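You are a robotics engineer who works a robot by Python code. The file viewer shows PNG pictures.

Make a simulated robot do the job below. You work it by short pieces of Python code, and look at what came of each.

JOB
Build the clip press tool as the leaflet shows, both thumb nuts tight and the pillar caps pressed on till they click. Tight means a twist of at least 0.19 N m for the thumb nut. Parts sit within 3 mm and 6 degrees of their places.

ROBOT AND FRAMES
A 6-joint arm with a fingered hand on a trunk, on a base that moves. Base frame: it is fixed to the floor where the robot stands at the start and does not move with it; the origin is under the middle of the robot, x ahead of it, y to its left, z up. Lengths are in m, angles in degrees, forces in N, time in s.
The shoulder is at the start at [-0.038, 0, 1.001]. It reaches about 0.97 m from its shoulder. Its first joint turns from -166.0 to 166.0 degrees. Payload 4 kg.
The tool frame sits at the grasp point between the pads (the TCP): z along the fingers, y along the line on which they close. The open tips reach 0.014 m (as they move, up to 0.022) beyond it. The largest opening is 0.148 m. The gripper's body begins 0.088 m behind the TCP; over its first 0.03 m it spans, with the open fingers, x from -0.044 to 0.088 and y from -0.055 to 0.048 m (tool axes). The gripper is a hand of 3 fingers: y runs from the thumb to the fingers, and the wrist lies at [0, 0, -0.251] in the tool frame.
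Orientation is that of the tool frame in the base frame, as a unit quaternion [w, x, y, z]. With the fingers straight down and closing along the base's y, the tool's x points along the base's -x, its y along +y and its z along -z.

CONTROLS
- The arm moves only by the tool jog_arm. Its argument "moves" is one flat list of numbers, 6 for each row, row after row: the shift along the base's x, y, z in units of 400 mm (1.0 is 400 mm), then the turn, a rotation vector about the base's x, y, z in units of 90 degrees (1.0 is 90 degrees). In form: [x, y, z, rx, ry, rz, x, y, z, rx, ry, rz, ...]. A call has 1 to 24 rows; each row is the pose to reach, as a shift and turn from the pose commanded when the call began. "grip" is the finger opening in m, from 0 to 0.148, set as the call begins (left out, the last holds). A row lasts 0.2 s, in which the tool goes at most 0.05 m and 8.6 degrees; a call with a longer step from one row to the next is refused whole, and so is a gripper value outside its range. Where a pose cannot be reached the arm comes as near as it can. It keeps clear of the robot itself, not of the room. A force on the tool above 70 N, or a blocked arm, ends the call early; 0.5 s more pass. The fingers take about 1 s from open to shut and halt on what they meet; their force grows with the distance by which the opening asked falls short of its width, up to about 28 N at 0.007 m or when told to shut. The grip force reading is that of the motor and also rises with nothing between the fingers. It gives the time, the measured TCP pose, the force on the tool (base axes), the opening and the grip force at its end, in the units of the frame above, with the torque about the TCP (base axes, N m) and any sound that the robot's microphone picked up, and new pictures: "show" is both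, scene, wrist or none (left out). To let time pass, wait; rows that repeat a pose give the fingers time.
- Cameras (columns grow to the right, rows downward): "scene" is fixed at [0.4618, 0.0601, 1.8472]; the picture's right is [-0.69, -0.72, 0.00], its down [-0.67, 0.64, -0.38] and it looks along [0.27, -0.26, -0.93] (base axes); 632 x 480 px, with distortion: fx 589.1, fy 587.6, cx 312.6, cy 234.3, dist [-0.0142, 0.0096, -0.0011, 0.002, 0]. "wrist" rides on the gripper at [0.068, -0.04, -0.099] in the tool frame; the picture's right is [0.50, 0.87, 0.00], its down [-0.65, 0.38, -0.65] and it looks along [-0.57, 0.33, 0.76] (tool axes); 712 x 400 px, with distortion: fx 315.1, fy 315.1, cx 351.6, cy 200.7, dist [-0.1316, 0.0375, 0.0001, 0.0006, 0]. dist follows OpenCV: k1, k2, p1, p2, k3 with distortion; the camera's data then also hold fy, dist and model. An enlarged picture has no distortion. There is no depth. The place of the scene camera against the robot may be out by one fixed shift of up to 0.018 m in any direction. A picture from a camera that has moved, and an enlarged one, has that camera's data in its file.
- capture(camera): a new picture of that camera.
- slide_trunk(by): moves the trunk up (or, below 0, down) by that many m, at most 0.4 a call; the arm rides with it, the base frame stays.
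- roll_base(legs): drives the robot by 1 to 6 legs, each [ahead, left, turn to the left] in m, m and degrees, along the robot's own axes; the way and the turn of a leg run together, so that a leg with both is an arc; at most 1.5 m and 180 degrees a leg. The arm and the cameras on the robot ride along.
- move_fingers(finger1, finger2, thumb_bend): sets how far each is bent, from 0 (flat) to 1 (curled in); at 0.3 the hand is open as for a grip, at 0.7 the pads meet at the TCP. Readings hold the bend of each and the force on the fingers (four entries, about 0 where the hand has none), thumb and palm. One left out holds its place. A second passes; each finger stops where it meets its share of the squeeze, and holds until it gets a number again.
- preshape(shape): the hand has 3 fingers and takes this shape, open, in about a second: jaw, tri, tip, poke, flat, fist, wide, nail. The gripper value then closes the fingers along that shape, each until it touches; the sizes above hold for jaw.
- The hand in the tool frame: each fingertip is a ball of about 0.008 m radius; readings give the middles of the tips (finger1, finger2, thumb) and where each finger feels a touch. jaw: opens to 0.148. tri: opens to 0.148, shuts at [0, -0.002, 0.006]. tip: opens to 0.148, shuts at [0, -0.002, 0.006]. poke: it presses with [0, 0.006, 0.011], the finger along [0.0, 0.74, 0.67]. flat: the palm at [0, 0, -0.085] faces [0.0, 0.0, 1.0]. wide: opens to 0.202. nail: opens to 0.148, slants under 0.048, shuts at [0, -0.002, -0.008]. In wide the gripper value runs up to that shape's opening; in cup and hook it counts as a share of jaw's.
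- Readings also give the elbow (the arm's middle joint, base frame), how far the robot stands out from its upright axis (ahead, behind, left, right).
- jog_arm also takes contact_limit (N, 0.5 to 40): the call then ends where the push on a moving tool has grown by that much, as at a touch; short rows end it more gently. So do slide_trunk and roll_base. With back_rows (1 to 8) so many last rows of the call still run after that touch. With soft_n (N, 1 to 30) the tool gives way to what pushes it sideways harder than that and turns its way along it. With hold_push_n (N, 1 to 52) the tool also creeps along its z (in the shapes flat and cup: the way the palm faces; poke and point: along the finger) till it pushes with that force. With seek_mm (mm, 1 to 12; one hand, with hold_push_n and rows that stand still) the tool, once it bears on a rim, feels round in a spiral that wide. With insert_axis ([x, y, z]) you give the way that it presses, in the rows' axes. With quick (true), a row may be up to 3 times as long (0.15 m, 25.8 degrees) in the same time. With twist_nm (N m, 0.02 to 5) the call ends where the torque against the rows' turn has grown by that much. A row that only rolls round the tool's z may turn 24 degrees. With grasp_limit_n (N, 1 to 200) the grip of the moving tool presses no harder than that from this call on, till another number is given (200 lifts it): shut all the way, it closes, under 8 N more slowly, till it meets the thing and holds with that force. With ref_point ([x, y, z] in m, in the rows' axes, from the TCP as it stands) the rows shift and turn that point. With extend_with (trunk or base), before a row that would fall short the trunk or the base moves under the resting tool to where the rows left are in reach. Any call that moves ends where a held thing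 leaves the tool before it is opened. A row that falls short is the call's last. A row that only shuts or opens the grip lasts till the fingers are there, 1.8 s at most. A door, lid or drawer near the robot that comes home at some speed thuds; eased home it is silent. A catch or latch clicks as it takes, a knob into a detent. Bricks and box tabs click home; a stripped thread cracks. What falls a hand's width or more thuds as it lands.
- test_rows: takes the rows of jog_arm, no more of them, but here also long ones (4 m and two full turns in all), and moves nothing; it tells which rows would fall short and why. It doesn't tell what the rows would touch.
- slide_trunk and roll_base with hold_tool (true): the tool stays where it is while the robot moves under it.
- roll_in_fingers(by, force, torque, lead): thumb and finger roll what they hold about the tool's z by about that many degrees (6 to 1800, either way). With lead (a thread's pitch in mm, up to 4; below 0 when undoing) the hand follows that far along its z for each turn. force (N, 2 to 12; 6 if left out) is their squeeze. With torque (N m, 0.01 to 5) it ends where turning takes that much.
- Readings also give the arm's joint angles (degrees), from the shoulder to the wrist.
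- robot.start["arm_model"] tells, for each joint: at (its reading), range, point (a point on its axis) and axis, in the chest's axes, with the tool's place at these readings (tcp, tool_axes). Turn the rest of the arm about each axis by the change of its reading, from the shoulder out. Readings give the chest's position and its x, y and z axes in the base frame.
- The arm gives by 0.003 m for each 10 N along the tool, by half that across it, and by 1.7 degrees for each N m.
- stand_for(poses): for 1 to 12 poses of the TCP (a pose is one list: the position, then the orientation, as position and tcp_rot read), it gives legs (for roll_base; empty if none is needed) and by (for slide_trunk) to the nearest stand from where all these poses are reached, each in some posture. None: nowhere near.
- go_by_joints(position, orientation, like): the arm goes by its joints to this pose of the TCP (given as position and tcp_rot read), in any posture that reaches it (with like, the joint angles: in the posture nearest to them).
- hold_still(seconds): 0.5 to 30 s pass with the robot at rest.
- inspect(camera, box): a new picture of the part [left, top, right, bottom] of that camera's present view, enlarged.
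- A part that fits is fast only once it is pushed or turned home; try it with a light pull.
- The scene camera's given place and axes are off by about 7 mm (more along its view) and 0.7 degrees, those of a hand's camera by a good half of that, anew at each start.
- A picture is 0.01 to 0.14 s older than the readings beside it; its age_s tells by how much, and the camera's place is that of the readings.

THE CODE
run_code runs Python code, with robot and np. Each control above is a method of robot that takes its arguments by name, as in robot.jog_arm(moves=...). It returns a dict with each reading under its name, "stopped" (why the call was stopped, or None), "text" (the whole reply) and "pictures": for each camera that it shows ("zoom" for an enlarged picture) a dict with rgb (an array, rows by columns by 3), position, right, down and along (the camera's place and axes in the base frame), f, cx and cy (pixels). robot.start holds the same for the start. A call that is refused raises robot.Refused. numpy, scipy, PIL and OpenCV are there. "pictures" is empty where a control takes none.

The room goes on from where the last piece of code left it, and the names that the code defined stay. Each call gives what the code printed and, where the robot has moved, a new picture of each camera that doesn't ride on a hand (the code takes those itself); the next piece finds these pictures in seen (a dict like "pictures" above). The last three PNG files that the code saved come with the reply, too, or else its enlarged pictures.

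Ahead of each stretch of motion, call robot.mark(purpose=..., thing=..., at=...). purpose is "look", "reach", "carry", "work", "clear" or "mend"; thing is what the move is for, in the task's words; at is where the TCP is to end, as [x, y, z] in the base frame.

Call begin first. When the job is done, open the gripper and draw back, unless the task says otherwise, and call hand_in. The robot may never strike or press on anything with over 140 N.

Request:
begin()

```text
The code runs in /workdir/runs/start0.
t: 0.0
position: [0.4261, 0.0836, 1.1533]
tcp_rot: [0.0, -0.001, 1.0, 0.001]
contact_force: [-0.7, 0.4, -0.3]
ft_torque: [0.0, 0.01, -0.01]
gripper_width: 0.1476
grasp_force: 0.1
shape: jaw
bend: [0.3, 0.3, 0.3]
finger forces: [0.0, 0.1, 0.0, 0.0, 0.0, 0.0]
fingertips: [[0.0711, 0.0413, 0.0059], [-0.0704, 0.0413, 0.0065], [-0.0002, -0.0828, 0.0059]]
joint angles: [-12.5, 2.6, 0.0, 74.5, -2.4, 91.8, -77.9]
elbow: [0.0887, 0.013, 1.354]
trunk travel left (down, up): [-0.15, 0.167]
robot x, y, heading: [-0.0012, 0.0017, 0.0]
stands out: [0.508, 0.316, 0.364, 0.26]
chest position: [-0.0672, 0.0004, 1.0067]
chest axes: [[0.9806, 0.0, -0.196], [0.0, 1.0, 0.0], [0.196, 0.0, 0.9806]]
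at 0 s; pictures: scene
```

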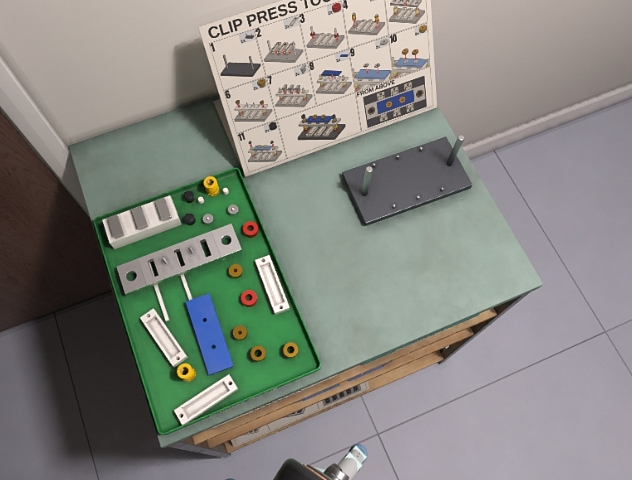

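```python
from PIL import Image
import cv2, os
print(robot.start.keys())
print(robot.start['arm_model'])
def save(p,name,scale=1):
    im=Image.fromarray(p['rgb'].astype(np.uint8))
    if scale!=1: im=im.resize((int(im.width*scale),int(im.height*scale)),Image.LANCZOS)
    im.save(name)
r=robot.inspect(camera='scene',box=[195,0,455,180])
z=r['pictures']['zoom']; print({k:v for k,v in z.items() if k!='rgb'}, z['rgb'].shape)
save(z,'a.png')
r=robot.inspect(camera='scene',box=[85,160,335,440])
z=r['pictures']['zoom']; print({k:v for k,v in z.items() if k!='rgb'}, z['rgb'].shape)
save(z,'b.png')
r=robot.capture(camera='wrist'); save(r['pictures']['wrist'],'c.png')
```

```text
dict_keys(['stopped', 'text', 't', 'position', 'tcp_rot', 'contact_force', 'ft_torque', 'gripper_width', 'grasp_force', 'shape', 'bend', 'finger forces', 'fingertips', 'joint angles', 'elbow', 'trunk travel left (down, up)', 'robot x, y, heading', 'stands out', 'chest position', 'chest axes', 'pictures', 'arm_model'])
{'at': [-12.45, 2.64, 0.0, 74.51, -2.43, 91.77, -77.85], 'range': [[-164.0, 164.0], [-84.0, 118.0], [0.0, 0.0], [2.0, 147.0], [-164.0, 164.0], [-115.0, 115.0], [-172.0, 172.0]], 'point': [[0.03, 0.0, -0.1675], [0.03, 0.0, 0.0], [0.0351, 0.0011, 0.1122], [0.0839, 0.0119, 0.3723], [0.181, 0.0333, 0.4339], [0.4047, 0.0827, 0.4862], [0.4185, 0.0827, 0.4175]], 'axis': [[0.0, 0.0, -1.0], [-0.2156, 0.9765, 0.0], [0.0, 0.0, 0.0], [-0.2156, 0.9765, 0.0], [0.952, 0.2102, 0.2224], [-0.2062, 0.9776, -0.0413], [0.1966, 0.0, -0.9805]], 'slides': [False, False, False, False, False, False, False], 'tcp': [0.454, 0.0828, 0.2404], 'tool_axes': [[-0.9805, 0.0001, -0.1966], [0.0001, 1.0, 0.0001], [0.1966, 0.0, -0.9805]]}
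{'position': array([0.4618, 0.0601, 1.8472]), 'right': array([-0.695, -0.719,  0.   ]), 'down': array([-0.6664,  0.6441, -0.3755]), 'along': array([ 0.27  , -0.261 , -0.9268]), 'f': 1429.7, 'cx': 286.5, 'cy': 590.8, 'age_s': 0.095} (479, 632, 3)
{'position': array([0.4618, 0.0601, 1.8472]), 'right': array([-0.695, -0.719,  0.   ]), 'down': array([-0.6664,  0.6441, -0.3755]), 'along': array([ 0.27  , -0.261 , -0.9268]), 'f': 999.8, 'cx': 491.5, 'cy': 126.5, 'age_s': 0.095} (479, 632, 3)
at 0 s; pictures: a.png, b.png, c.png
```

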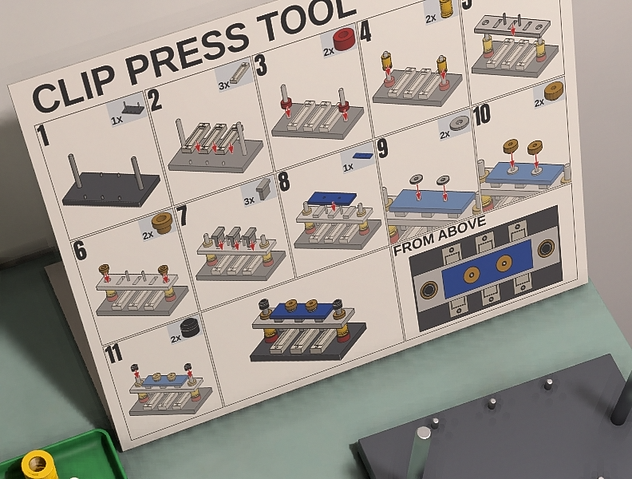

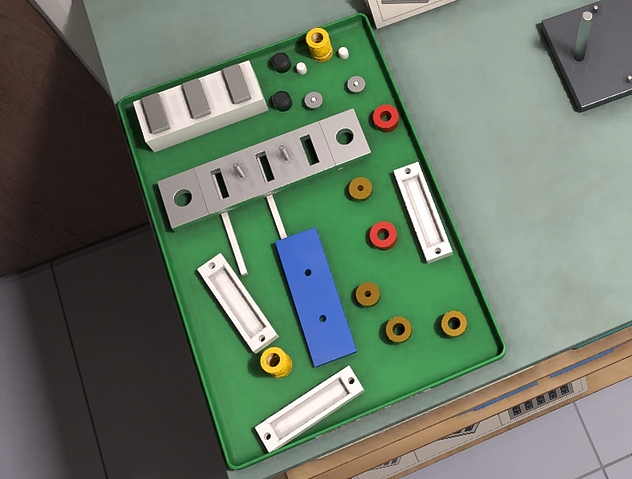

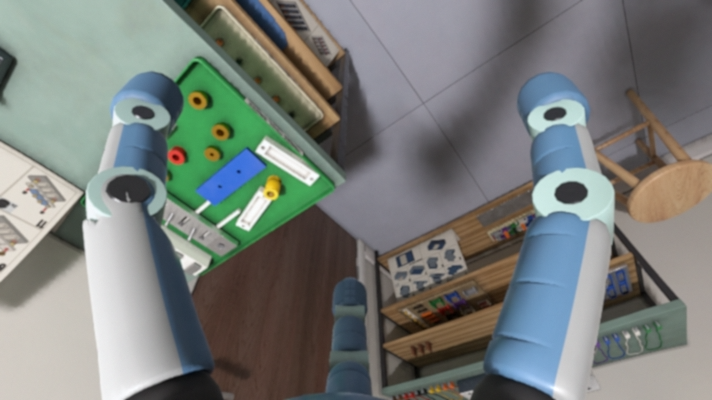

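```python
def zoom(box,name=None,cam='scene'):
    r=robot.inspect(camera=cam,box=[int(b) for b in box])
    z=r['pictures']['zoom']
    if name: save(z,name)
    return z
def montage(ims,name,cols=2):
    h=max(i.shape[0] for i in ims); w=max(i.shape[1] for i in ims)
    rows=(len(ims)+cols-1)//cols
    M=np.zeros((rows*h,cols*w,3),np.uint8)
    for k,i in enumerate(ims):
        M[(k//cols)*h:(k//cols)*h+i.shape[0],(k%cols)*w:(k%cols)*w+i.shape[1]]=i
    Image.fromarray(M).save(name)
montage([zoom([205,25,305,100])['rgb'],zoom([290,0,390,75])['rgb'],zoom([345,0,445,75])['rgb'],zoom([220,70,320,145])['rgb']],'a.png')
montage([zoom([295,45,395,120])['rgb'],zoom([345,25,445,100])['rgb'],zoom([225,105,325,180])['rgb'],zoom([345,65,445,140])['rgb']],'b.png')
zoom([280,95,360,155],'c.png')
```

```text
at 0 s; pictures: a.png, b.png, c.png
```

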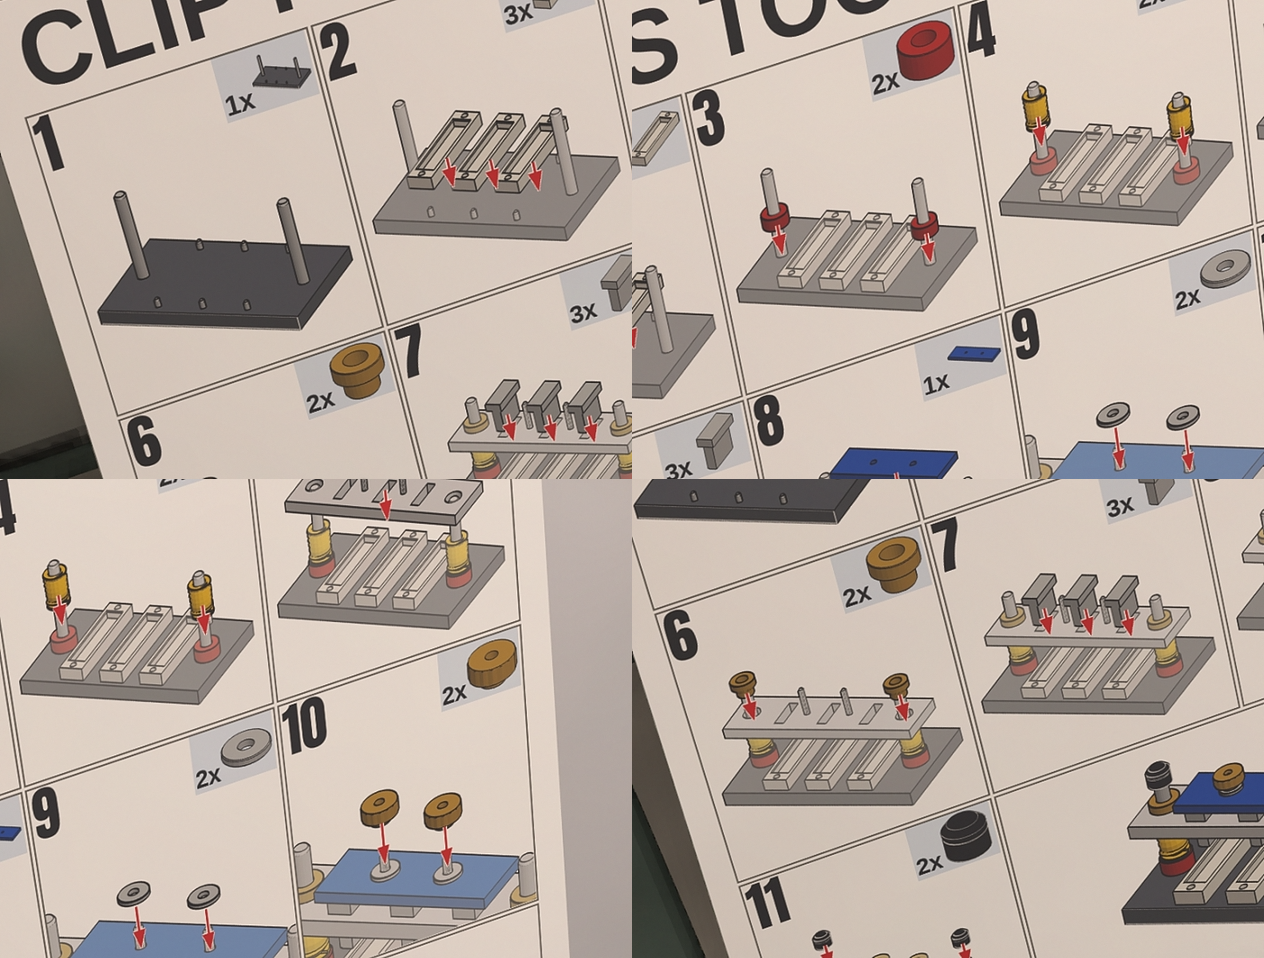

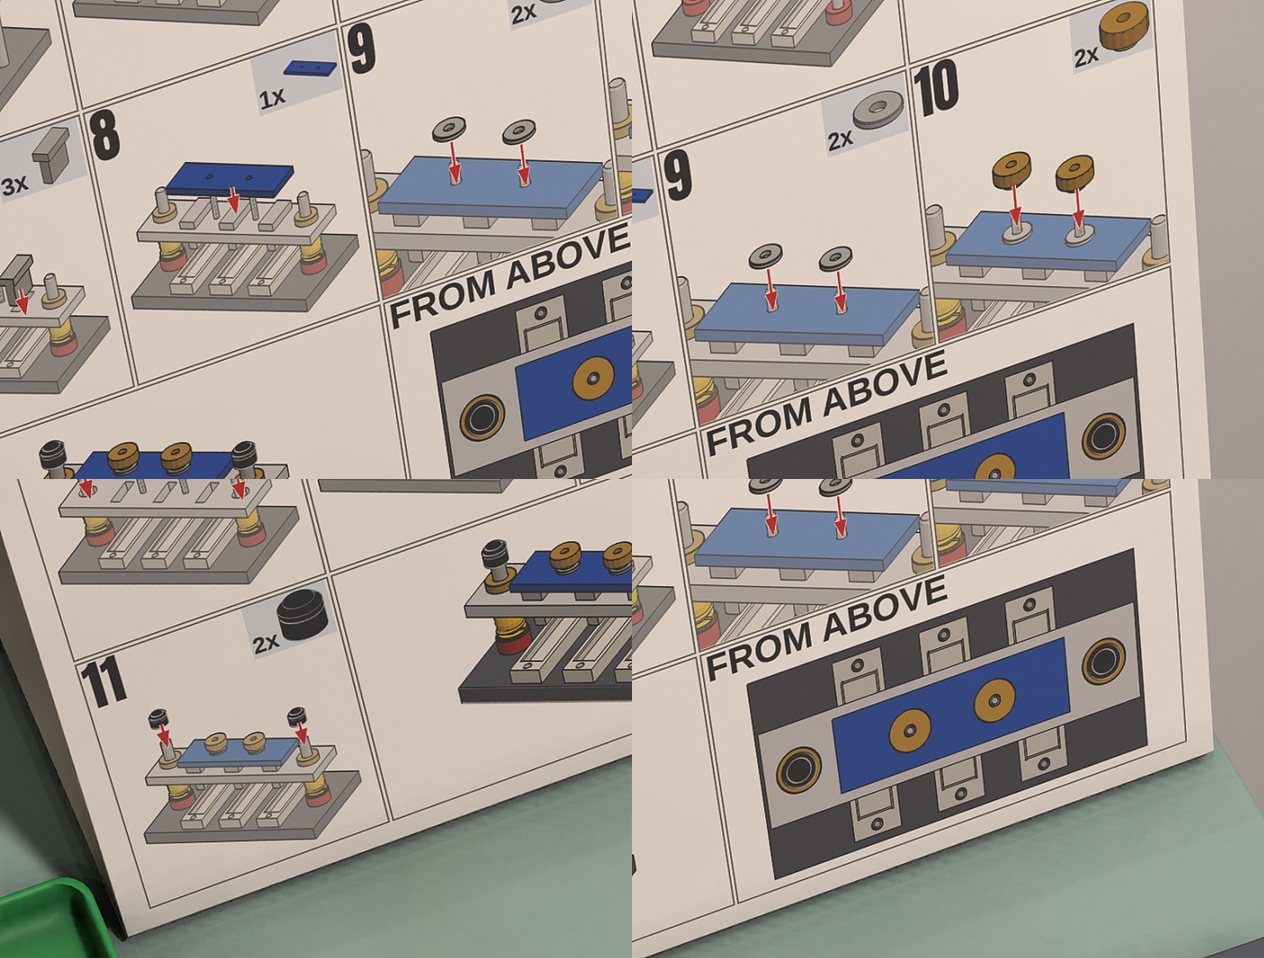

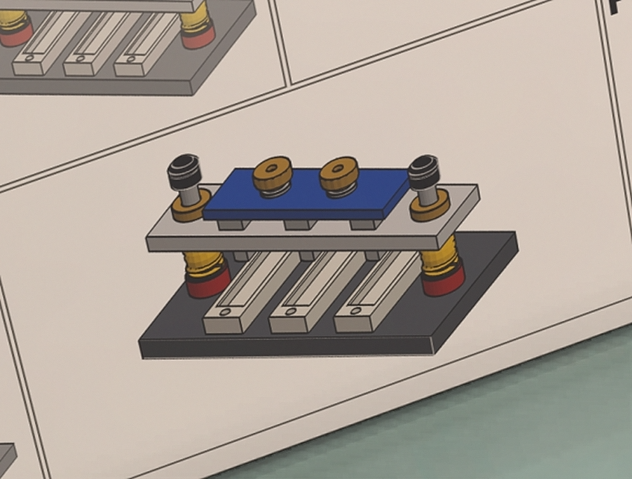

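```python
montage([zoom([95,170,195,245+0])['rgb'],zoom([170,165,270,240])['rgb'],zoom([110,230,210,305])['rgb'],zoom([190,215,300,297])['rgb']],'a.png')
montage([zoom([130,295,240,377])['rgb'],zoom([205,285,315,367])['rgb'],zoom([160,350,270,432])['rgb'],zoom([335,125,480,234])['rgb']],'b.png')
montage([zoom([370,0,440,52])['rgb'],zoom([320,0,390,52])['rgb'],zoom([265,55,335,107])['rgb'],zoom([230,68,300,120])['rgb']],'c.png')
```

```text
at 0 s; pictures: a.png, b.png, c.png
```

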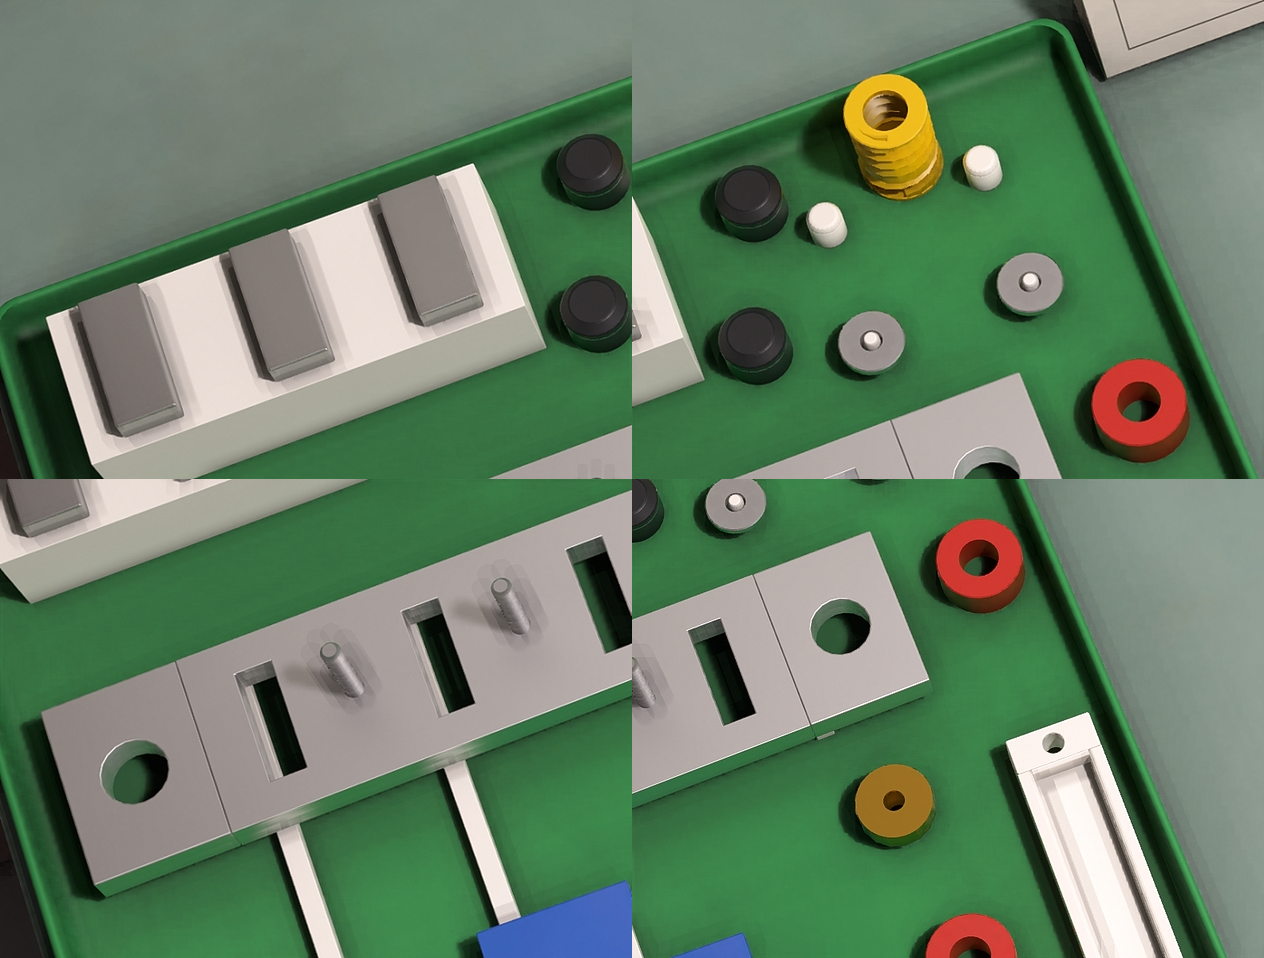

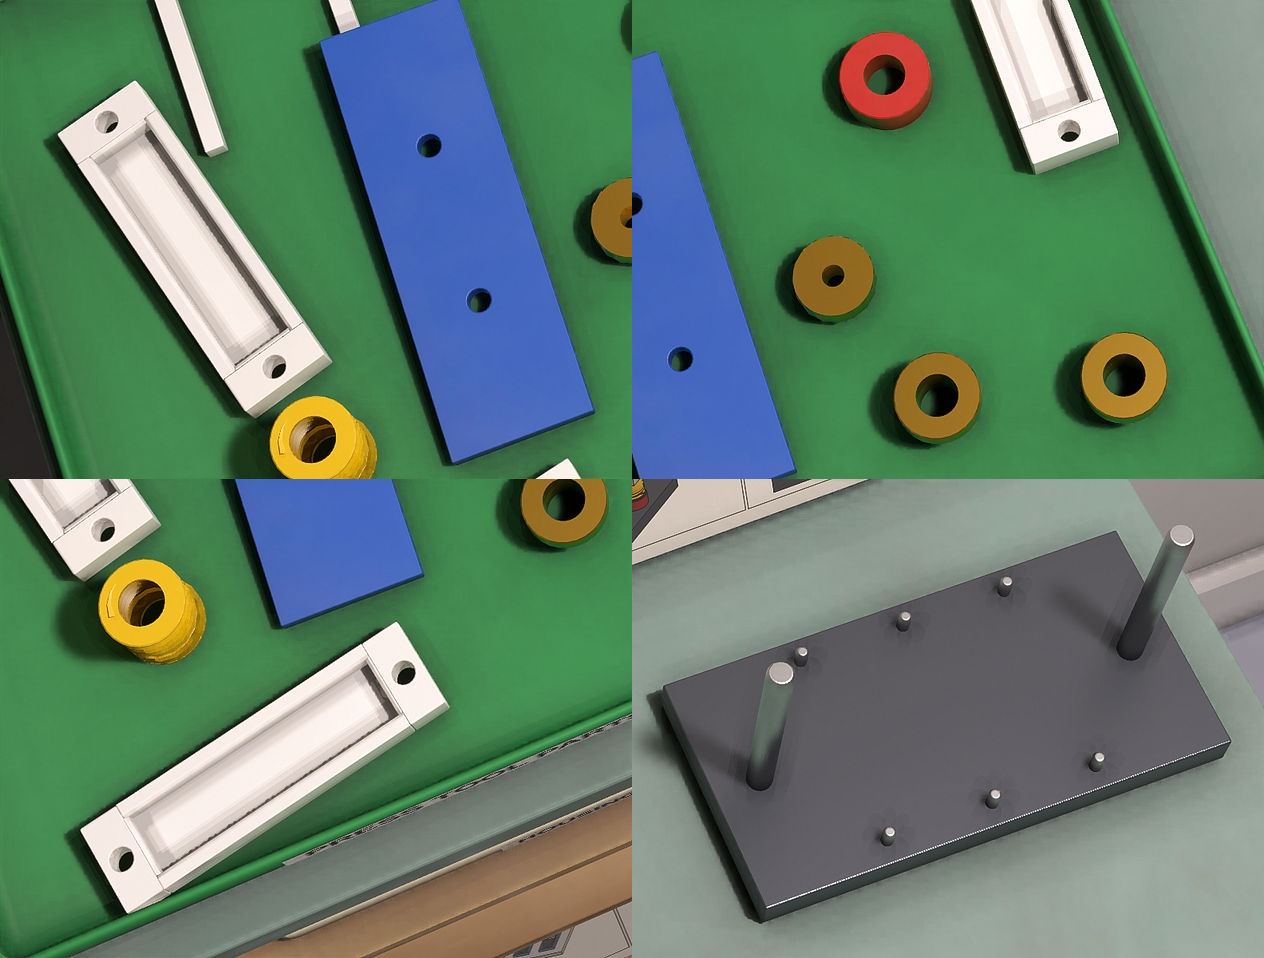

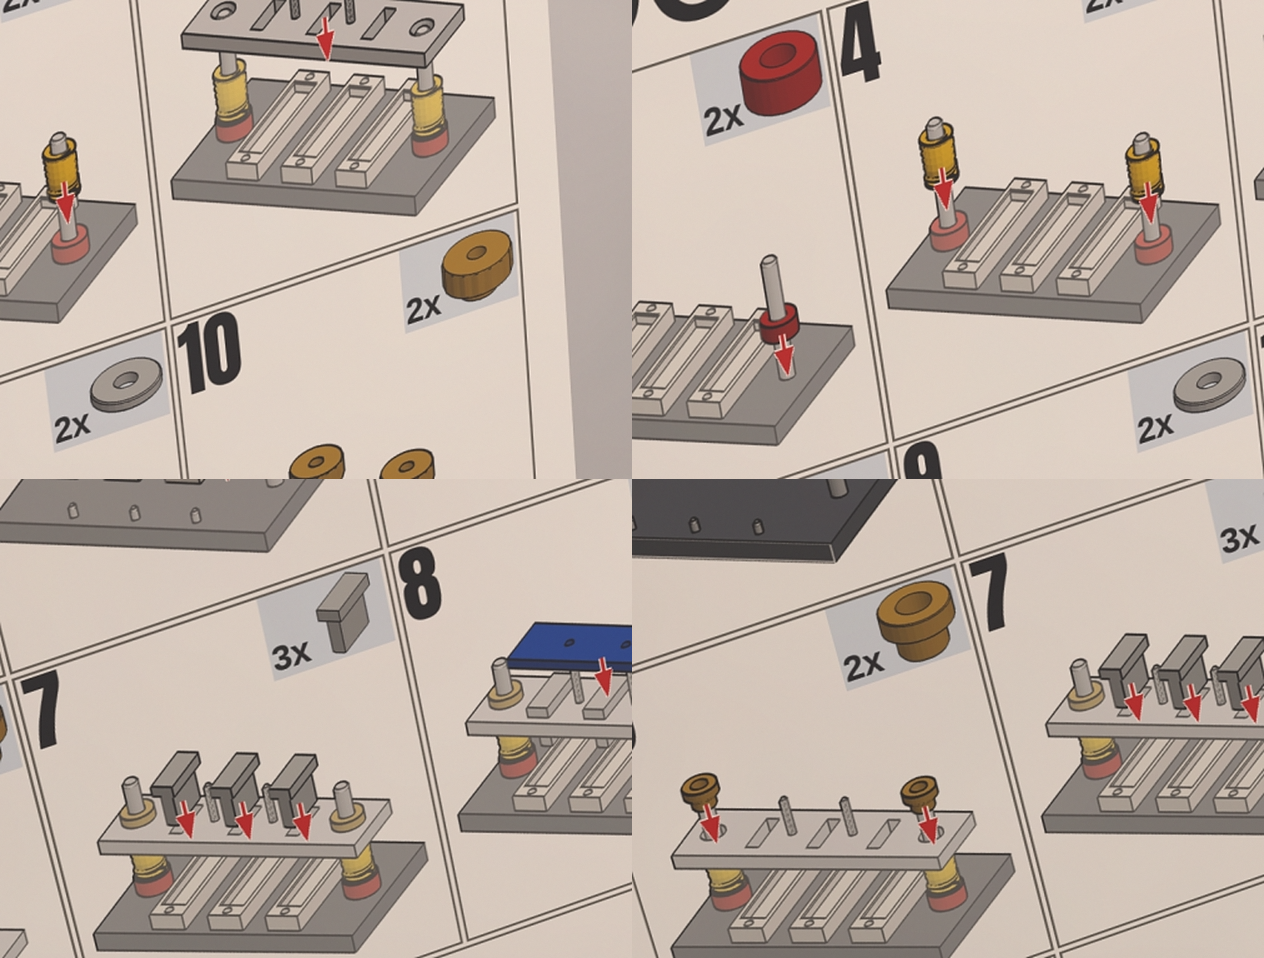

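```python
from scipy.spatial.transform import Rotation as Rot
from scipy.optimize import least_squares
np.set_printoptions(precision=4,suppress=True,linewidth=160)
r=robot.capture(camera='wrist'); W0=r['pictures']['wrist']; print({k:v for k,v in W0.items() if k!='rgb'})
print(r['text'])
S0=robot.capture(camera='scene')['pictures']['scene']; print({k:v for k,v in S0.items() if k!='rgb'})
z1=zoom([160,50,360,290],'a.png','wrist'); print({k:v for k,v in z1.items() if k!='rgb'},z1['rgb'].shape)
z2=zoom([170,60,290,180],'b.png','wrist'); print({k:v for k,v in z2.items() if k!='rgb'},z2['rgb'].shape)
z3=zoom([280,400,420,480],'c.png')
```

```text
{'position': array([0.355 , 0.0427, 1.252 ]), 'right': array([-0.4995,  0.8663,  0.0001]), 'down': array([0.6549, 0.3778, 0.6545]), 'along': array([ 0.567 ,  0.327 , -0.7561]), 'f': 315.1, 'cx': 351.6, 'cy': 200.7, 'fy': 315.1, 'dist': array([-0.1316,  0.0375,  0.0001,  0.0006,  0.    ]), 'model': 'radial', 'age_s': 0.044}
taken
{'position': array([0.4618, 0.0601, 1.8472]), 'right': array([-0.695, -0.719,  0.   ]), 'down': array([-0.6664,  0.6441, -0.3755]), 'along': array([ 0.27  , -0.261 , -0.9268]), 'f': 589.1, 'cx': 312.6, 'cy': 234.3, 'fy': 587.6, 'dist': array([-0.0142,  0.0096, -0.0011,  0.002 ,  0.    ]), 'model': 'radial', 'age_s': 0.095}
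{'position': array([0.355 , 0.0427, 1.252 ]), 'right': array([-0.4995,  0.8663,  0.0001]), 'down': array([0.6549, 0.3778, 0.6545]), 'along': array([ 0.567 ,  0.327 , -0.7561]), 'f': 486.3, 'cx': 509.2, 'cy': 251.3, 'age_s': 0.044} (398, 712, 3)
{'position': array([0.355 , 0.0427, 1.252 ]), 'right': array([-0.4995,  0.8663,  0.0001]), 'down': array([0.6549, 0.3778, 0.6545]), 'along': array([ 0.567 ,  0.327 , -0.7561]), 'f': 963.5, 'cx': 748.5, 'cy': 461.4, 'age_s': 0.044} (398, 712, 3)
at 0 s; pictures: a.png, b.png, c.png
```

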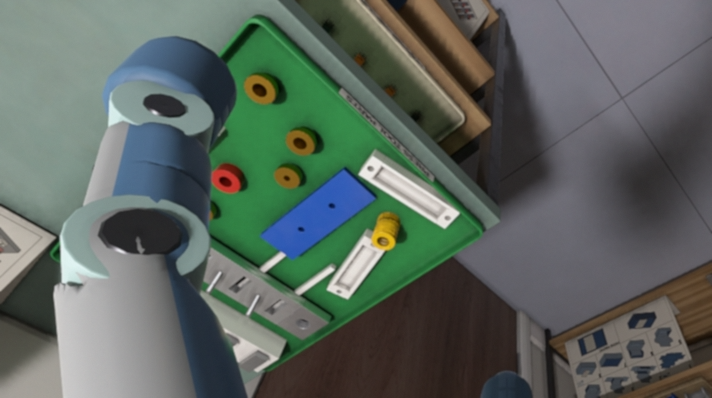

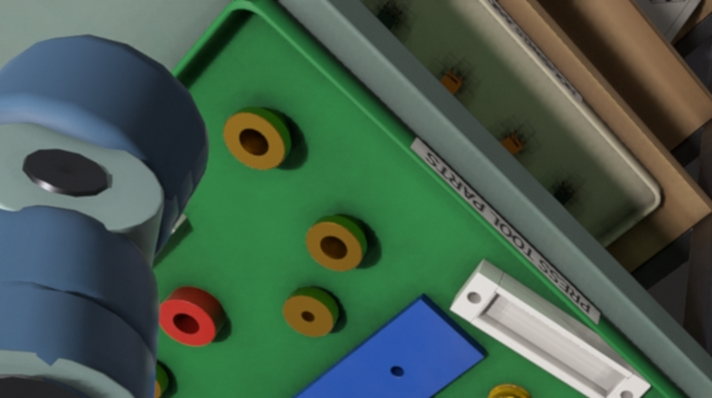

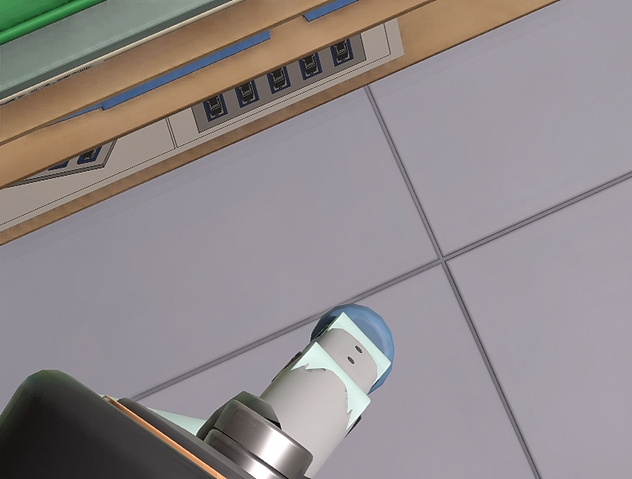

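```python
def ray(p,u,v):
    x=(u-p['cx'])/p['f']; y=(v-p['cy'])/p.get('fy',p['f'])
    if 'dist' in p:
        K=np.array([[p['f'],0,p['cx']],[0,p.get('fy',p['f']),p['cy']],[0,0,1]])
        x,y=cv2.undistortPoints(np.array([[[u,v]]],float),K,np.array(p['dist'],float))[0,0]
    d=np.array(p['along'])+x*np.array(p['right'])+y*np.array(p['down'])
    return np.array(p['position'],float),d/np.linalg.norm(d)
def proj(p,X):
    X=np.atleast_2d(X)-p['position']
    a=X@p['along']; x=X@p['right']/a; y=X@p['down']/a
    if 'dist' in p:
        k1,k2,p1,p2,k3=p['dist']; r2=x*x+y*y; s=1+k1*r2+k2*r2**2+k3*r2**3
        x,y=x*s+2*p1*x*y+p2*(r2+2*x*x), y*s+p1*(r2+2*y*y)+2*p2*x*y
    return np.stack([p['f']*x+p['cx'],p.get('fy',p['f'])*y+p['cy']],1)
def onz(p,u,v,z):
    o,d=ray(p,u,v); return o+d*(z-o[2])/d[2]
def tri(rays):
    A=np.zeros((3,3));b=np.zeros(3)
    for o,d in rays:
        P=np.eye(3)-np.outer(d,d);A+=P;b+=P@o
    X=np.linalg.solve(A,b)
    return X,[np.linalg.norm(np.cross(X-o,d)) for o,d in rays]
zs=zoom([205,285,315,367]); zs2=zoom([130,295,240,377])
for n,(a,b) in dict(bushA=((492,375),(253,141)),bushB=((305,395),(333,245)),nut=((201,276),(307,316)),red=((252,75),(186,323)),blueh=((48,359),(397,371))).items():
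    print(n,tri([ray(zs,*a),ray(z2,*b)]))
for zz in [0.76,0.8,0.84]:
    print(zz,[onz(S0,*uv,zz) for uv in [(68,146),(160,446),(541,287),(440,108)]])
```

```text
bushA (array([ 0.6297, -0.0589,  0.8143]), [np.float64(0.008402522312728145), np.float64(0.008402522312728094)])
bushB (array([ 0.6669, -0.0137,  0.8101]), [np.float64(0.007934942357506166), np.float64(0.00793494235750618)])
nut (array([ 0.7172, -0.0153,  0.8089]), [np.float64(0.007894727094564907), np.float64(0.007894727094564888)])
red (array([ 0.7529, -0.0698,  0.8115]), [np.float64(0.008430938289959854), np.float64(0.008430938289959895)])
blueh (array([0.7331, 0.0363, 0.8027]), [np.float64(0.007107449386143859), np.float64(0.007107449386143867)])
0.76 [array([ 1.2867, -0.0124,  0.76  ]), array([0.6764, 0.2233, 0.76  ]), array([ 0.3946, -0.4852,  0.76  ]), array([ 0.7997, -0.6526,  0.76  ])]
0.8 [array([ 1.2564, -0.0098,  0.8   ]), array([0.6685, 0.2173, 0.8   ]), array([ 0.3971, -0.4652,  0.8   ]), array([ 0.7873, -0.6264,  0.8   ])]
0.84 [array([ 1.226 , -0.0071,  0.84  ]), array([0.6606, 0.2113, 0.84  ]), array([ 0.3996, -0.4451,  0.84  ]), array([ 0.7749, -0.6002,  0.84  ])]
at 0 s; pictures: 031_zoom.png, 032_zoom.png
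```

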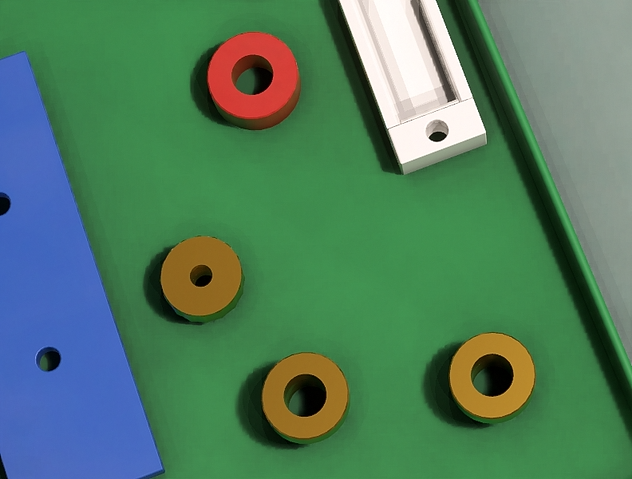

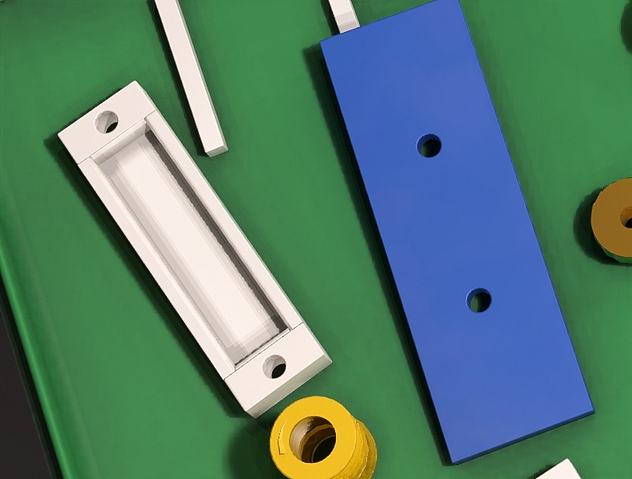

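```python
pts=dict(nestA=((271,284),.805),nestB=((163,337),.805),nestC=((205,399),.805),red1=((250,228),.81),red2=((248,297),.81),spr1=((210,183),.835),spr2=((185,371),.835),
 plateL=((132,275),.81),plateR=((227,240),.81),bush1=((290,350),.81),bush2=((257,353),.81),p1=((115,225),.83),p2=((139,217),.83),p3=((163,209),.83),blue=((209,333),.8),
 w1=((208,218),.81),w2=((233,209),.81),nut1=((235,271),.81),nut2=((239,332),.81),cap1=((188,196),.81),cap2=((189,218),.81),pilL=((364,191),.805),pilR=((449,161),.805),pilLt=((369,169),.89),pilRt=((461,138),.89),
 leafL=((248,175),.79),leafR=((438,107),.79),tFL=((160,446),.79),tFR=((541,287),.79),tBL=((68,146),.79))
th=np.radians(-21.7); U=np.array([np.cos(th),np.sin(th),0]); V=np.array([-np.sin(th),np.cos(th),0])
P0={}
for k,(uv,z) in pts.items():
    X=onz(S0,*uv,z); P0[k]=X; print(k,X,'uv',round(X@U,3),round(X@V,3))
def qdown(yaw):
    # yaw 0: tool x=-X, y=+Y, z=-Z
    R=Rot.from_euler('z',yaw,degrees=True)*Rot.from_matrix(np.array([[-1,0,0],[0,1,0],[0,0,-1.]]))
    return R
def Q(R):
    x,y,z,w=R.as_quat(); return [float(w),float(x),float(y),float(z)]
def RQ(q): return Rot.from_quat([q[1],q[2],q[3],q[0]])
poses=[list(map(float,P0[k]))+Q(qdown(-21.7)) for k in ['p1','p3','spr1','nestC','bush1','pilL','pilR','pilRt']]
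r=robot.stand_for(poses=poses); print(r['text'])
```

```text
nestA [ 0.7474 -0.1091  0.805 ] uv 0.735 0.175
nestB [0.8085 0.097  0.805 ] uv 0.715 0.389
nestC [0.6739 0.1126 0.805 ] uv 0.584 0.354
red1 [ 0.8564 -0.1551  0.81  ] uv 0.853 0.173
red2 [ 0.7569 -0.0614  0.81  ] uv 0.726 0.223
spr1 [ 0.9707 -0.1571  0.835 ] uv 0.96 0.213
spr2 [0.7268 0.1056 0.835 ] uv 0.636 0.367
plateL [0.9379 0.0655 0.81  ] uv 0.847 0.408
plateR [ 0.8683 -0.1073  0.81  ] uv 0.846 0.221
bush1 [ 0.6332 -0.0501  0.81  ] uv 0.607 0.188
bush2 [ 0.6696 -0.0047  0.81  ] uv 0.624 0.243
p1 [1.03   0.0279 0.83  ] uv 0.947 0.407
p2 [ 1.0116 -0.0148  0.83  ] uv 0.945 0.36
p3 [ 0.9931 -0.058   0.83  ] uv 0.944 0.313
blue [0.7583 0.0328 0.8   ] uv 0.692 0.311
w1 [ 0.9282 -0.1108  0.81  ] uv 0.903 0.24
w2 [ 0.9091 -0.158   0.81  ] uv 0.903 0.189
nut1 [ 0.8111 -0.0773  0.81  ] uv 0.782 0.228
nut2 [ 0.7197 -0.0067  0.81  ] uv 0.671 0.26
cap1 [ 0.9914 -0.1131  0.81  ] uv 0.963 0.262
cap2 [ 0.9537 -0.0845  0.81  ] uv 0.917 0.274
pilL [ 0.7614 -0.3701  0.805 ] uv 0.844 -0.062
pilR [ 0.6895 -0.5411  0.805 ] uv 0.841 -0.248
pilLt [ 0.7619 -0.3739  0.89  ] uv 0.846 -0.066
pilRt [ 0.6877 -0.5455  0.89  ] uv 0.841 -0.253
leafL [ 0.9537 -0.2338  0.79  ] uv 0.973 0.135
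leafR [ 0.795  -0.6318  0.79  ] uv 0.972 -0.293
tFL [0.6705 0.2188 0.79  ] uv 0.542 0.451
tFR [ 0.3965 -0.4702  0.79  ] uv 0.542 -0.29
tBL [ 1.264  -0.0104  0.79  ] uv 1.178 0.458
legs: None
by: None
at 0 s; pictures: scene
```

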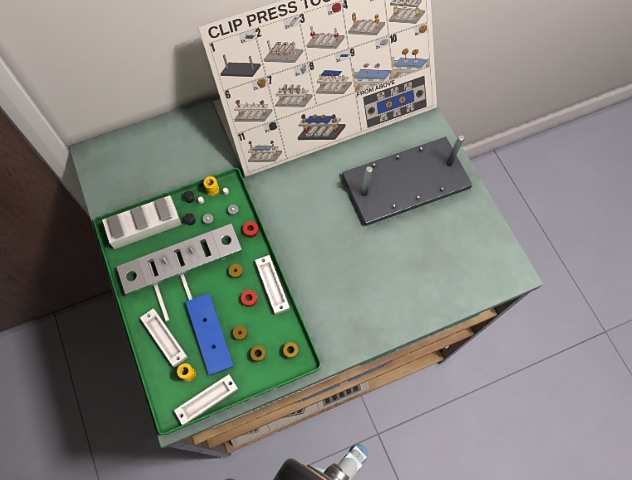

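```python
def pose(X,yaw): return [float(a) for a in X]+Q(qdown(yaw))
for ks in [['p1'],['pilR'],['pilL','pilR'],['nestC'],['spr1'],['nestC','pilL','pilR'],['p1','pilL'],['p1','pilR'],['p3','pilR'],['spr1','pilR','pilL','nestC','nestB'],['plateL','pilR']]:
    r=robot.stand_for(poses=[pose(P0[k],-21.7) for k in ks]); print(ks,r['text'].replace('\n',' | '))
am=robot.start['arm_model']
pt=np.array(am['point']); 
print(np.linalg.norm(pt[3]-pt[1]),np.linalg.norm(pt[5]-pt[3]),np.linalg.norm(np.array(am['tcp'])-pt[5]))
```

```text
['p1'] legs: [[0.825, 0.45, 0.0]] | by: 0.0
['pilR'] legs: [[0.15, -0.3, 0.0]] | by: 0.1
['pilL', 'pilR'] legs: [[0.45, -0.825, 0.0]] | by: 0.0
['nestC'] legs: [[0.15, 0.0, 0.0]] | by: 0.0
['spr1'] legs: [[0.975, 0.375, 0.0]] | by: 0.0
['nestC', 'pilL', 'pilR'] legs: [[0.225, -0.075, 0.0]] | by: 0.1
['p1', 'pilL'] legs: None | by: None
['p1', 'pilR'] legs: None | by: None
['p3', 'pilR'] legs: None | by: None
['spr1', 'pilR', 'pilL', 'nestC', 'nestB'] legs: None | by: None
['plateL', 'pilR'] legs: None | by: None
0.3763696454285335 0.3477046016376545 0.25069531307944315
at 0 s; pictures: scene
```

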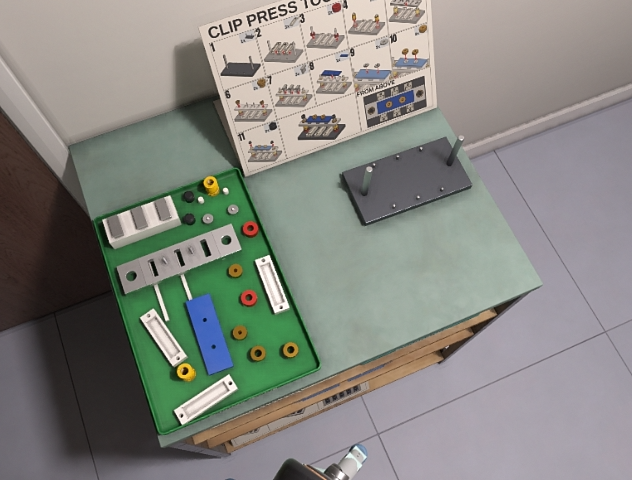

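```python
p0=np.array(robot.start['position'])
for z in [0.80,0.92]:
  for x in [0.64,0.66,0.68,0.70,0.72,0.74,0.76,0.78,0.80,0.84]:
    d=(np.array([x,0,z])-p0)/0.4
    r=robot.test_rows(moves=[float(a) for a in d]+[0,0,0])
    print(z,x,r['text'].replace('\n',' | '))
```

```text
0.8 0.64 every row is in reach | fingertips at the last pose, as now bent (base frame): [[0.568, 0.04, 0.794], [0.71, 0.04, 0.794], [0.639, -0.083, 0.794]]
0.8 0.66 every row is in reach | fingertips at the last pose, as now bent (base frame): [[0.588, 0.04, 0.794], [0.73, 0.04, 0.794], [0.659, -0.083, 0.794]]
0.8 0.68 every row is in reach | fingertips at the last pose, as now bent (base frame): [[0.608, 0.04, 0.794], [0.75, 0.04, 0.794], [0.679, -0.083, 0.794]]
0.8 0.7 would fall short: row 1 (row 1: the arm is stretched; short by 0.025 m and 0.0 degrees; the last pose is in reach with the trunk moved by 0.15 m; with extend_with the robot looks for a place from which the rows are in reach) | fingertips at the last pose, as now bent (base frame): [[0.628, 0.04, 0.794], [0.77, 0.04, 0.794], [0.699, -0.083, 0.794]]
0.8 0.72 would fall short: row 1 (row 1: the arm is stretched; short by 0.06 m and 0.0 degrees; no clear posture reaches the last pose from here; it does with the base 0.1 m ahead and 0.0 to the left; it does with the tool turned by [0.0, -30.0, 0.0] degrees about the base axes; with extend_with the robot looks for a place from which the rows are in reach) | fingertips at the last pose, as now bent (base frame): [[0.648, 0.04, 0.794], [0.79, 0.04, 0.794], [0.719, -0.083, 0.794]]
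0.8 0.74 would fall short: row 1 (row 1: the arm is stretched; short by 0.096 m and 0.0 degrees; no clear posture reaches the last pose from here; it does with the base 0.1 m ahead and 0.0 to the left and the trunk moved by 0.15; it does with the tool turned by [0.0, -30.0, 0.0] degrees about the base axes; with extend_with the robot looks for a place from which the rows are in reach) | fingertips at the last pose, as now bent (base frame): [[0.668, 0.04, 0.794], [0.81, 0.04, 0.794], [0.739, -0.083, 0.794]]
0.8 0.76 would fall short: row 1 (row 1: the arm is stretched; short by 0.125 m and 0.0 degrees; no clear posture reaches the last pose from here; it does with the base 0.2 m ahead and 0.0 to the left; it does with the tool turned by [0.0, -30.0, 0.0] degrees about the base axes; with extend_with the robot looks for a place from which the rows are in reach) | fingertips at the last pose, as now bent (base frame): [[0.688, 0.04, 0.794], [0.83, 0.04, 0.794], [0.759, -0.083, 0.794]]
0.8 0.78 would fall short: row 1 (row 1: the arm is stretched; short by 0.158 m and 0.0 degrees; no clear posture reaches the last pose from here; it does with the base 0.2 m ahead and 0.0 to the left; with extend_with the robot looks for a place from which the rows are in reach) | fingertips at the last pose, as now bent (base frame): [[0.708, 0.04, 0.794], [0.85, 0.04, 0.794], [0.779, -0.083, 0.794]]
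0.8 0.8 would fall short: row 1 (row 1: the arm is stretched; short by 0.186 m and 0.0 degrees; no clear posture reaches the last pose from here; it does with the base 0.2 m ahead and 0.0 to the left; with extend_with the robot looks for a place from which the rows are in reach) | fingertips at the last pose, as now bent (base frame): [[0.728, 0.04, 0.794], [0.87, 0.04, 0.794], [0.799, -0.083, 0.794]]
0.8 0.84 would fall short: row 1 (row 1: the arm is stretched; short by 0.241 m and 0.0 degrees; no clear posture reaches the last pose from here; it does with the base 0.2 m ahead and 0.0 to the left and the trunk moved by 0.15; with extend_with the robot looks for a place from which the rows are in reach) | fingertips at the last pose, as now bent (base frame): [[0.768, 0.04, 0.794], [0.91, 0.04, 0.794], [0.839, -0.083, 0.794]]
0.92 0.64 every row is in reach | fingertips at the last pose, as now bent (base frame): [[0.568, 0.04, 0.914], [0.71, 0.04, 0.914], [0.639, -0.083, 0.914]]
0.92 0.66 every row is in reach | fingertips at the last pose, as now bent (base frame): [[0.588, 0.04, 0.914], [0.73, 0.04, 0.914], [0.659, -0.083, 0.914]]
0.92 0.68 would fall short: row 1 (row 1: the arm is stretched; short by 0.022 m and 0.0 degrees; the last pose is in reach with the trunk moved by 0.1 m; with extend_with the robot looks for a place from which the rows are in reach) | fingertips at the last pose, as now bent (base frame): [[0.608, 0.04, 0.914], [0.75, 0.04, 0.914], [0.679, -0.083, 0.914]]
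0.92 0.7 would fall short: row 1 (row 1: the arm is stretched; short by 0.054 m and 0.0 degrees; the last pose is in reach with the trunk moved by 0.15 m; with extend_with the robot looks for a place from which the rows are in reach) | fingertips at the last pose, as now bent (base frame): [[0.628, 0.04, 0.914], [0.77, 0.04, 0.914], [0.699, -0.083, 0.914]]
0.92 0.72 would fall short: row 1 (row 1: the arm is stretched; short by 0.086 m and 0.0 degrees; no clear posture reaches the last pose from here; it does with the base 0.1 m ahead and 0.0 to the left and the trunk moved by 0.15; it does with the tool turned by [0.0, -30.0, 0.0] degrees about the base axes; with extend_with the robot looks for a place from which the rows are in reach) | fingertips at the last pose, as now bent (base frame): [[0.648, 0.04, 0.914], [0.79, 0.04, 0.914], [0.719, -0.083, 0.914]]
0.92 0.74 would fall short: row 1 (row 1: the arm is stretched; short by 0.118 m and 0.0 degrees; no clear posture reaches the last pose from here; it does with the base 0.1 m ahead and 0.0 to the left and the trunk moved by 0.15; it does with the tool turned by [0.0, -30.0, 0.0] degrees about the base axes; with extend_with the robot looks for a place from which the rows are in reach) | fingertips at the last pose, as now bent (base frame): [[0.668, 0.04, 0.914], [0.81, 0.04, 0.914], [0.739, -0.083, 0.914]]
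0.92 0.76 would fall short: row 1 (row 1: the arm is stretched; short by 0.145 m and 0.0 degrees; no clear posture reaches the last pose from here; it does with the base 0.2 m ahead and 0.0 to the left; with extend_with the robot looks for a place from which the rows are in reach) | fingertips at the last pose, as now bent (base frame): [[0.688, 0.04, 0.914], [0.83, 0.04, 0.914], [0.759, -0.083, 0.914]]
0.92 0.78 would fall short: row 1 (row 1: the arm is stretched; short by 0.173 m and 0.0 degrees; no clear posture reaches the last pose from here; it does with the base 0.2 m ahead and 0.0 to the left; with extend_with the robot looks for a place from which the rows are in reach) | fingertips at the last pose, as now bent (base frame): [[0.708, 0.04, 0.914], [0.85, 0.04, 0.914], [0.779, -0.083, 0.914]]
0.92 0.8 would fall short: row 1 (row 1: the arm is stretched; short by 0.199 m and 0.0 degrees; no clear posture reaches the last pose from here; it does with the base 0.2 m ahead and 0.0 to the left; with extend_with the robot looks for a place from which the rows are in reach) | fingertips at the last pose, as now bent (base frame): [[0.728, 0.04, 0.914], [0.87, 0.04, 0.914], [0.799, -0.083, 0.914]]
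0.92 0.84 would fall short: row 1 (row 1: the arm is stretched; short by 0.248 m and 0.0 degrees; no clear posture reaches the last pose from here; it does with the base 0.2 m ahead and 0.0 to the left and the trunk moved by 0.15; with extend_with the robot looks for a place from which the rows are in reach) | fingertips at the last pose, as now bent (base frame): [[0.768, 0.04, 0.914], [0.91, 0.04, 0.914], [0.839, -0.083, 0.914]]
at 0 s; pictures: scene
```

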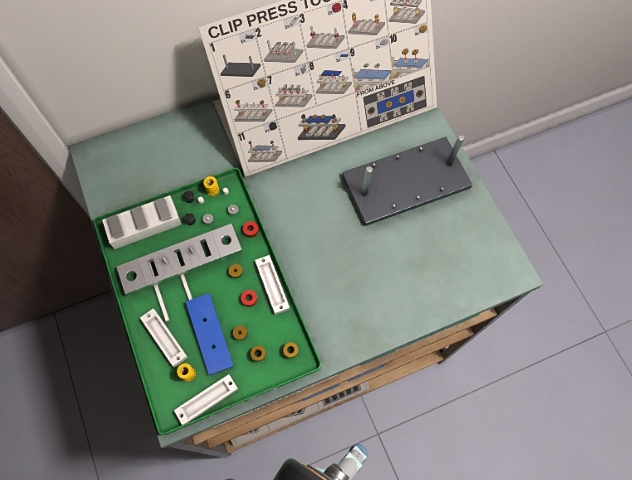

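```python
def mosaic(cam,box,F=3500,tw=100,th_=76,ov=10):
    l,t,rr,b=box
    tiles=[]
    ys=np.linspace(t,b-th_,max(1,int(np.ceil((b-t-ov)/(th_-ov))))); xs=np.linspace(l,rr-tw,max(1,int(np.ceil((rr-l-ov)/(tw-ov)))))
    for y in ys:
        for x in xs: tiles.append(zoom([x,y,x+tw,y+th_],cam=cam))
    ext=np.array([[-z['cx']/z['f'],-z['cy']/z['f'],(z['rgb'].shape[1]-1-z['cx'])/z['f'],(z['rgb'].shape[0]-1-z['cy'])/z['f']] for z in tiles])
    x0,y0=ext[:,0].min(),ext[:,1].min(); x1,y1=ext[:,2].max(),ext[:,3].max()
    Wd,Hd=int((x1-x0)*F),int((y1-y0)*F); cx,cy=-x0*F,-y0*F
    acc=np.zeros((Hd,Wd,3),np.float32); ws=np.zeros((Hd,Wd),np.float32)
    for z in tiles:
        s=F/z['f']; M=np.array([[s,0,cx-s*z['cx']],[0,s,cy-s*z['cy']]])
        h,w=z['rgb'].shape[:2]
        wt=(np.minimum(np.minimum(np.arange(h),h-1-np.arange(h))[:,None],np.minimum(np.arange(w),w-1-np.arange(w))[None,:]).astype(np.float32))**3
        im=cv2.warpAffine(z['rgb'].astype(np.float32),M,(Wd,Hd),flags=cv2.INTER_CUBIC); wv=cv2.warpAffine(wt,M,(Wd,Hd))
        acc+=im*wv[...,None]; ws+=wv
    out={k:tiles[0][k] for k in ['position','right','down','along']}
    out.update(f=F,cx=cx,cy=cy,rgb=np.clip(acc/np.maximum(ws,1e-6)[...,None],0,255).astype(np.uint8))
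    return out
SM=mosaic('scene',[85,115,490,450])
print(SM['rgb'].shape,SM['cx'],SM['cy'])
import pickle; pickle.dump(SM,open('SM.pkl','wb'))
def ortho(p,z,u0,u1,v0,v1,res=0.0004):
    # picture: right = -v, down = -u (as the robot faces the table)
    vs=np.arange(v1,v0,-res); us=np.arange(u1,u0,-res)
    G=us[:,None,None]*U+vs[None,:,None]*V+np.array([0,0,z])
    px=proj(p,G.reshape(-1,3)).reshape(len(us),len(vs),2).astype(np.float32)
    return cv2.remap(p['rgb'],px[...,0],px[...,1],cv2.INTER_CUBIC)
Image.fromarray(ortho(SM,0.805,0.53,1.0,0.12,0.47)).save('a.png')
Image.fromarray(ortho(SM,0.805,0.75,0.95,-0.32,-0.0,0.0003)).save('b.png')
```

```text
(2004, 2421, 3) 1363.9311514886163 712.4003038359285
at 0 s; pictures: a.png, b.png
```

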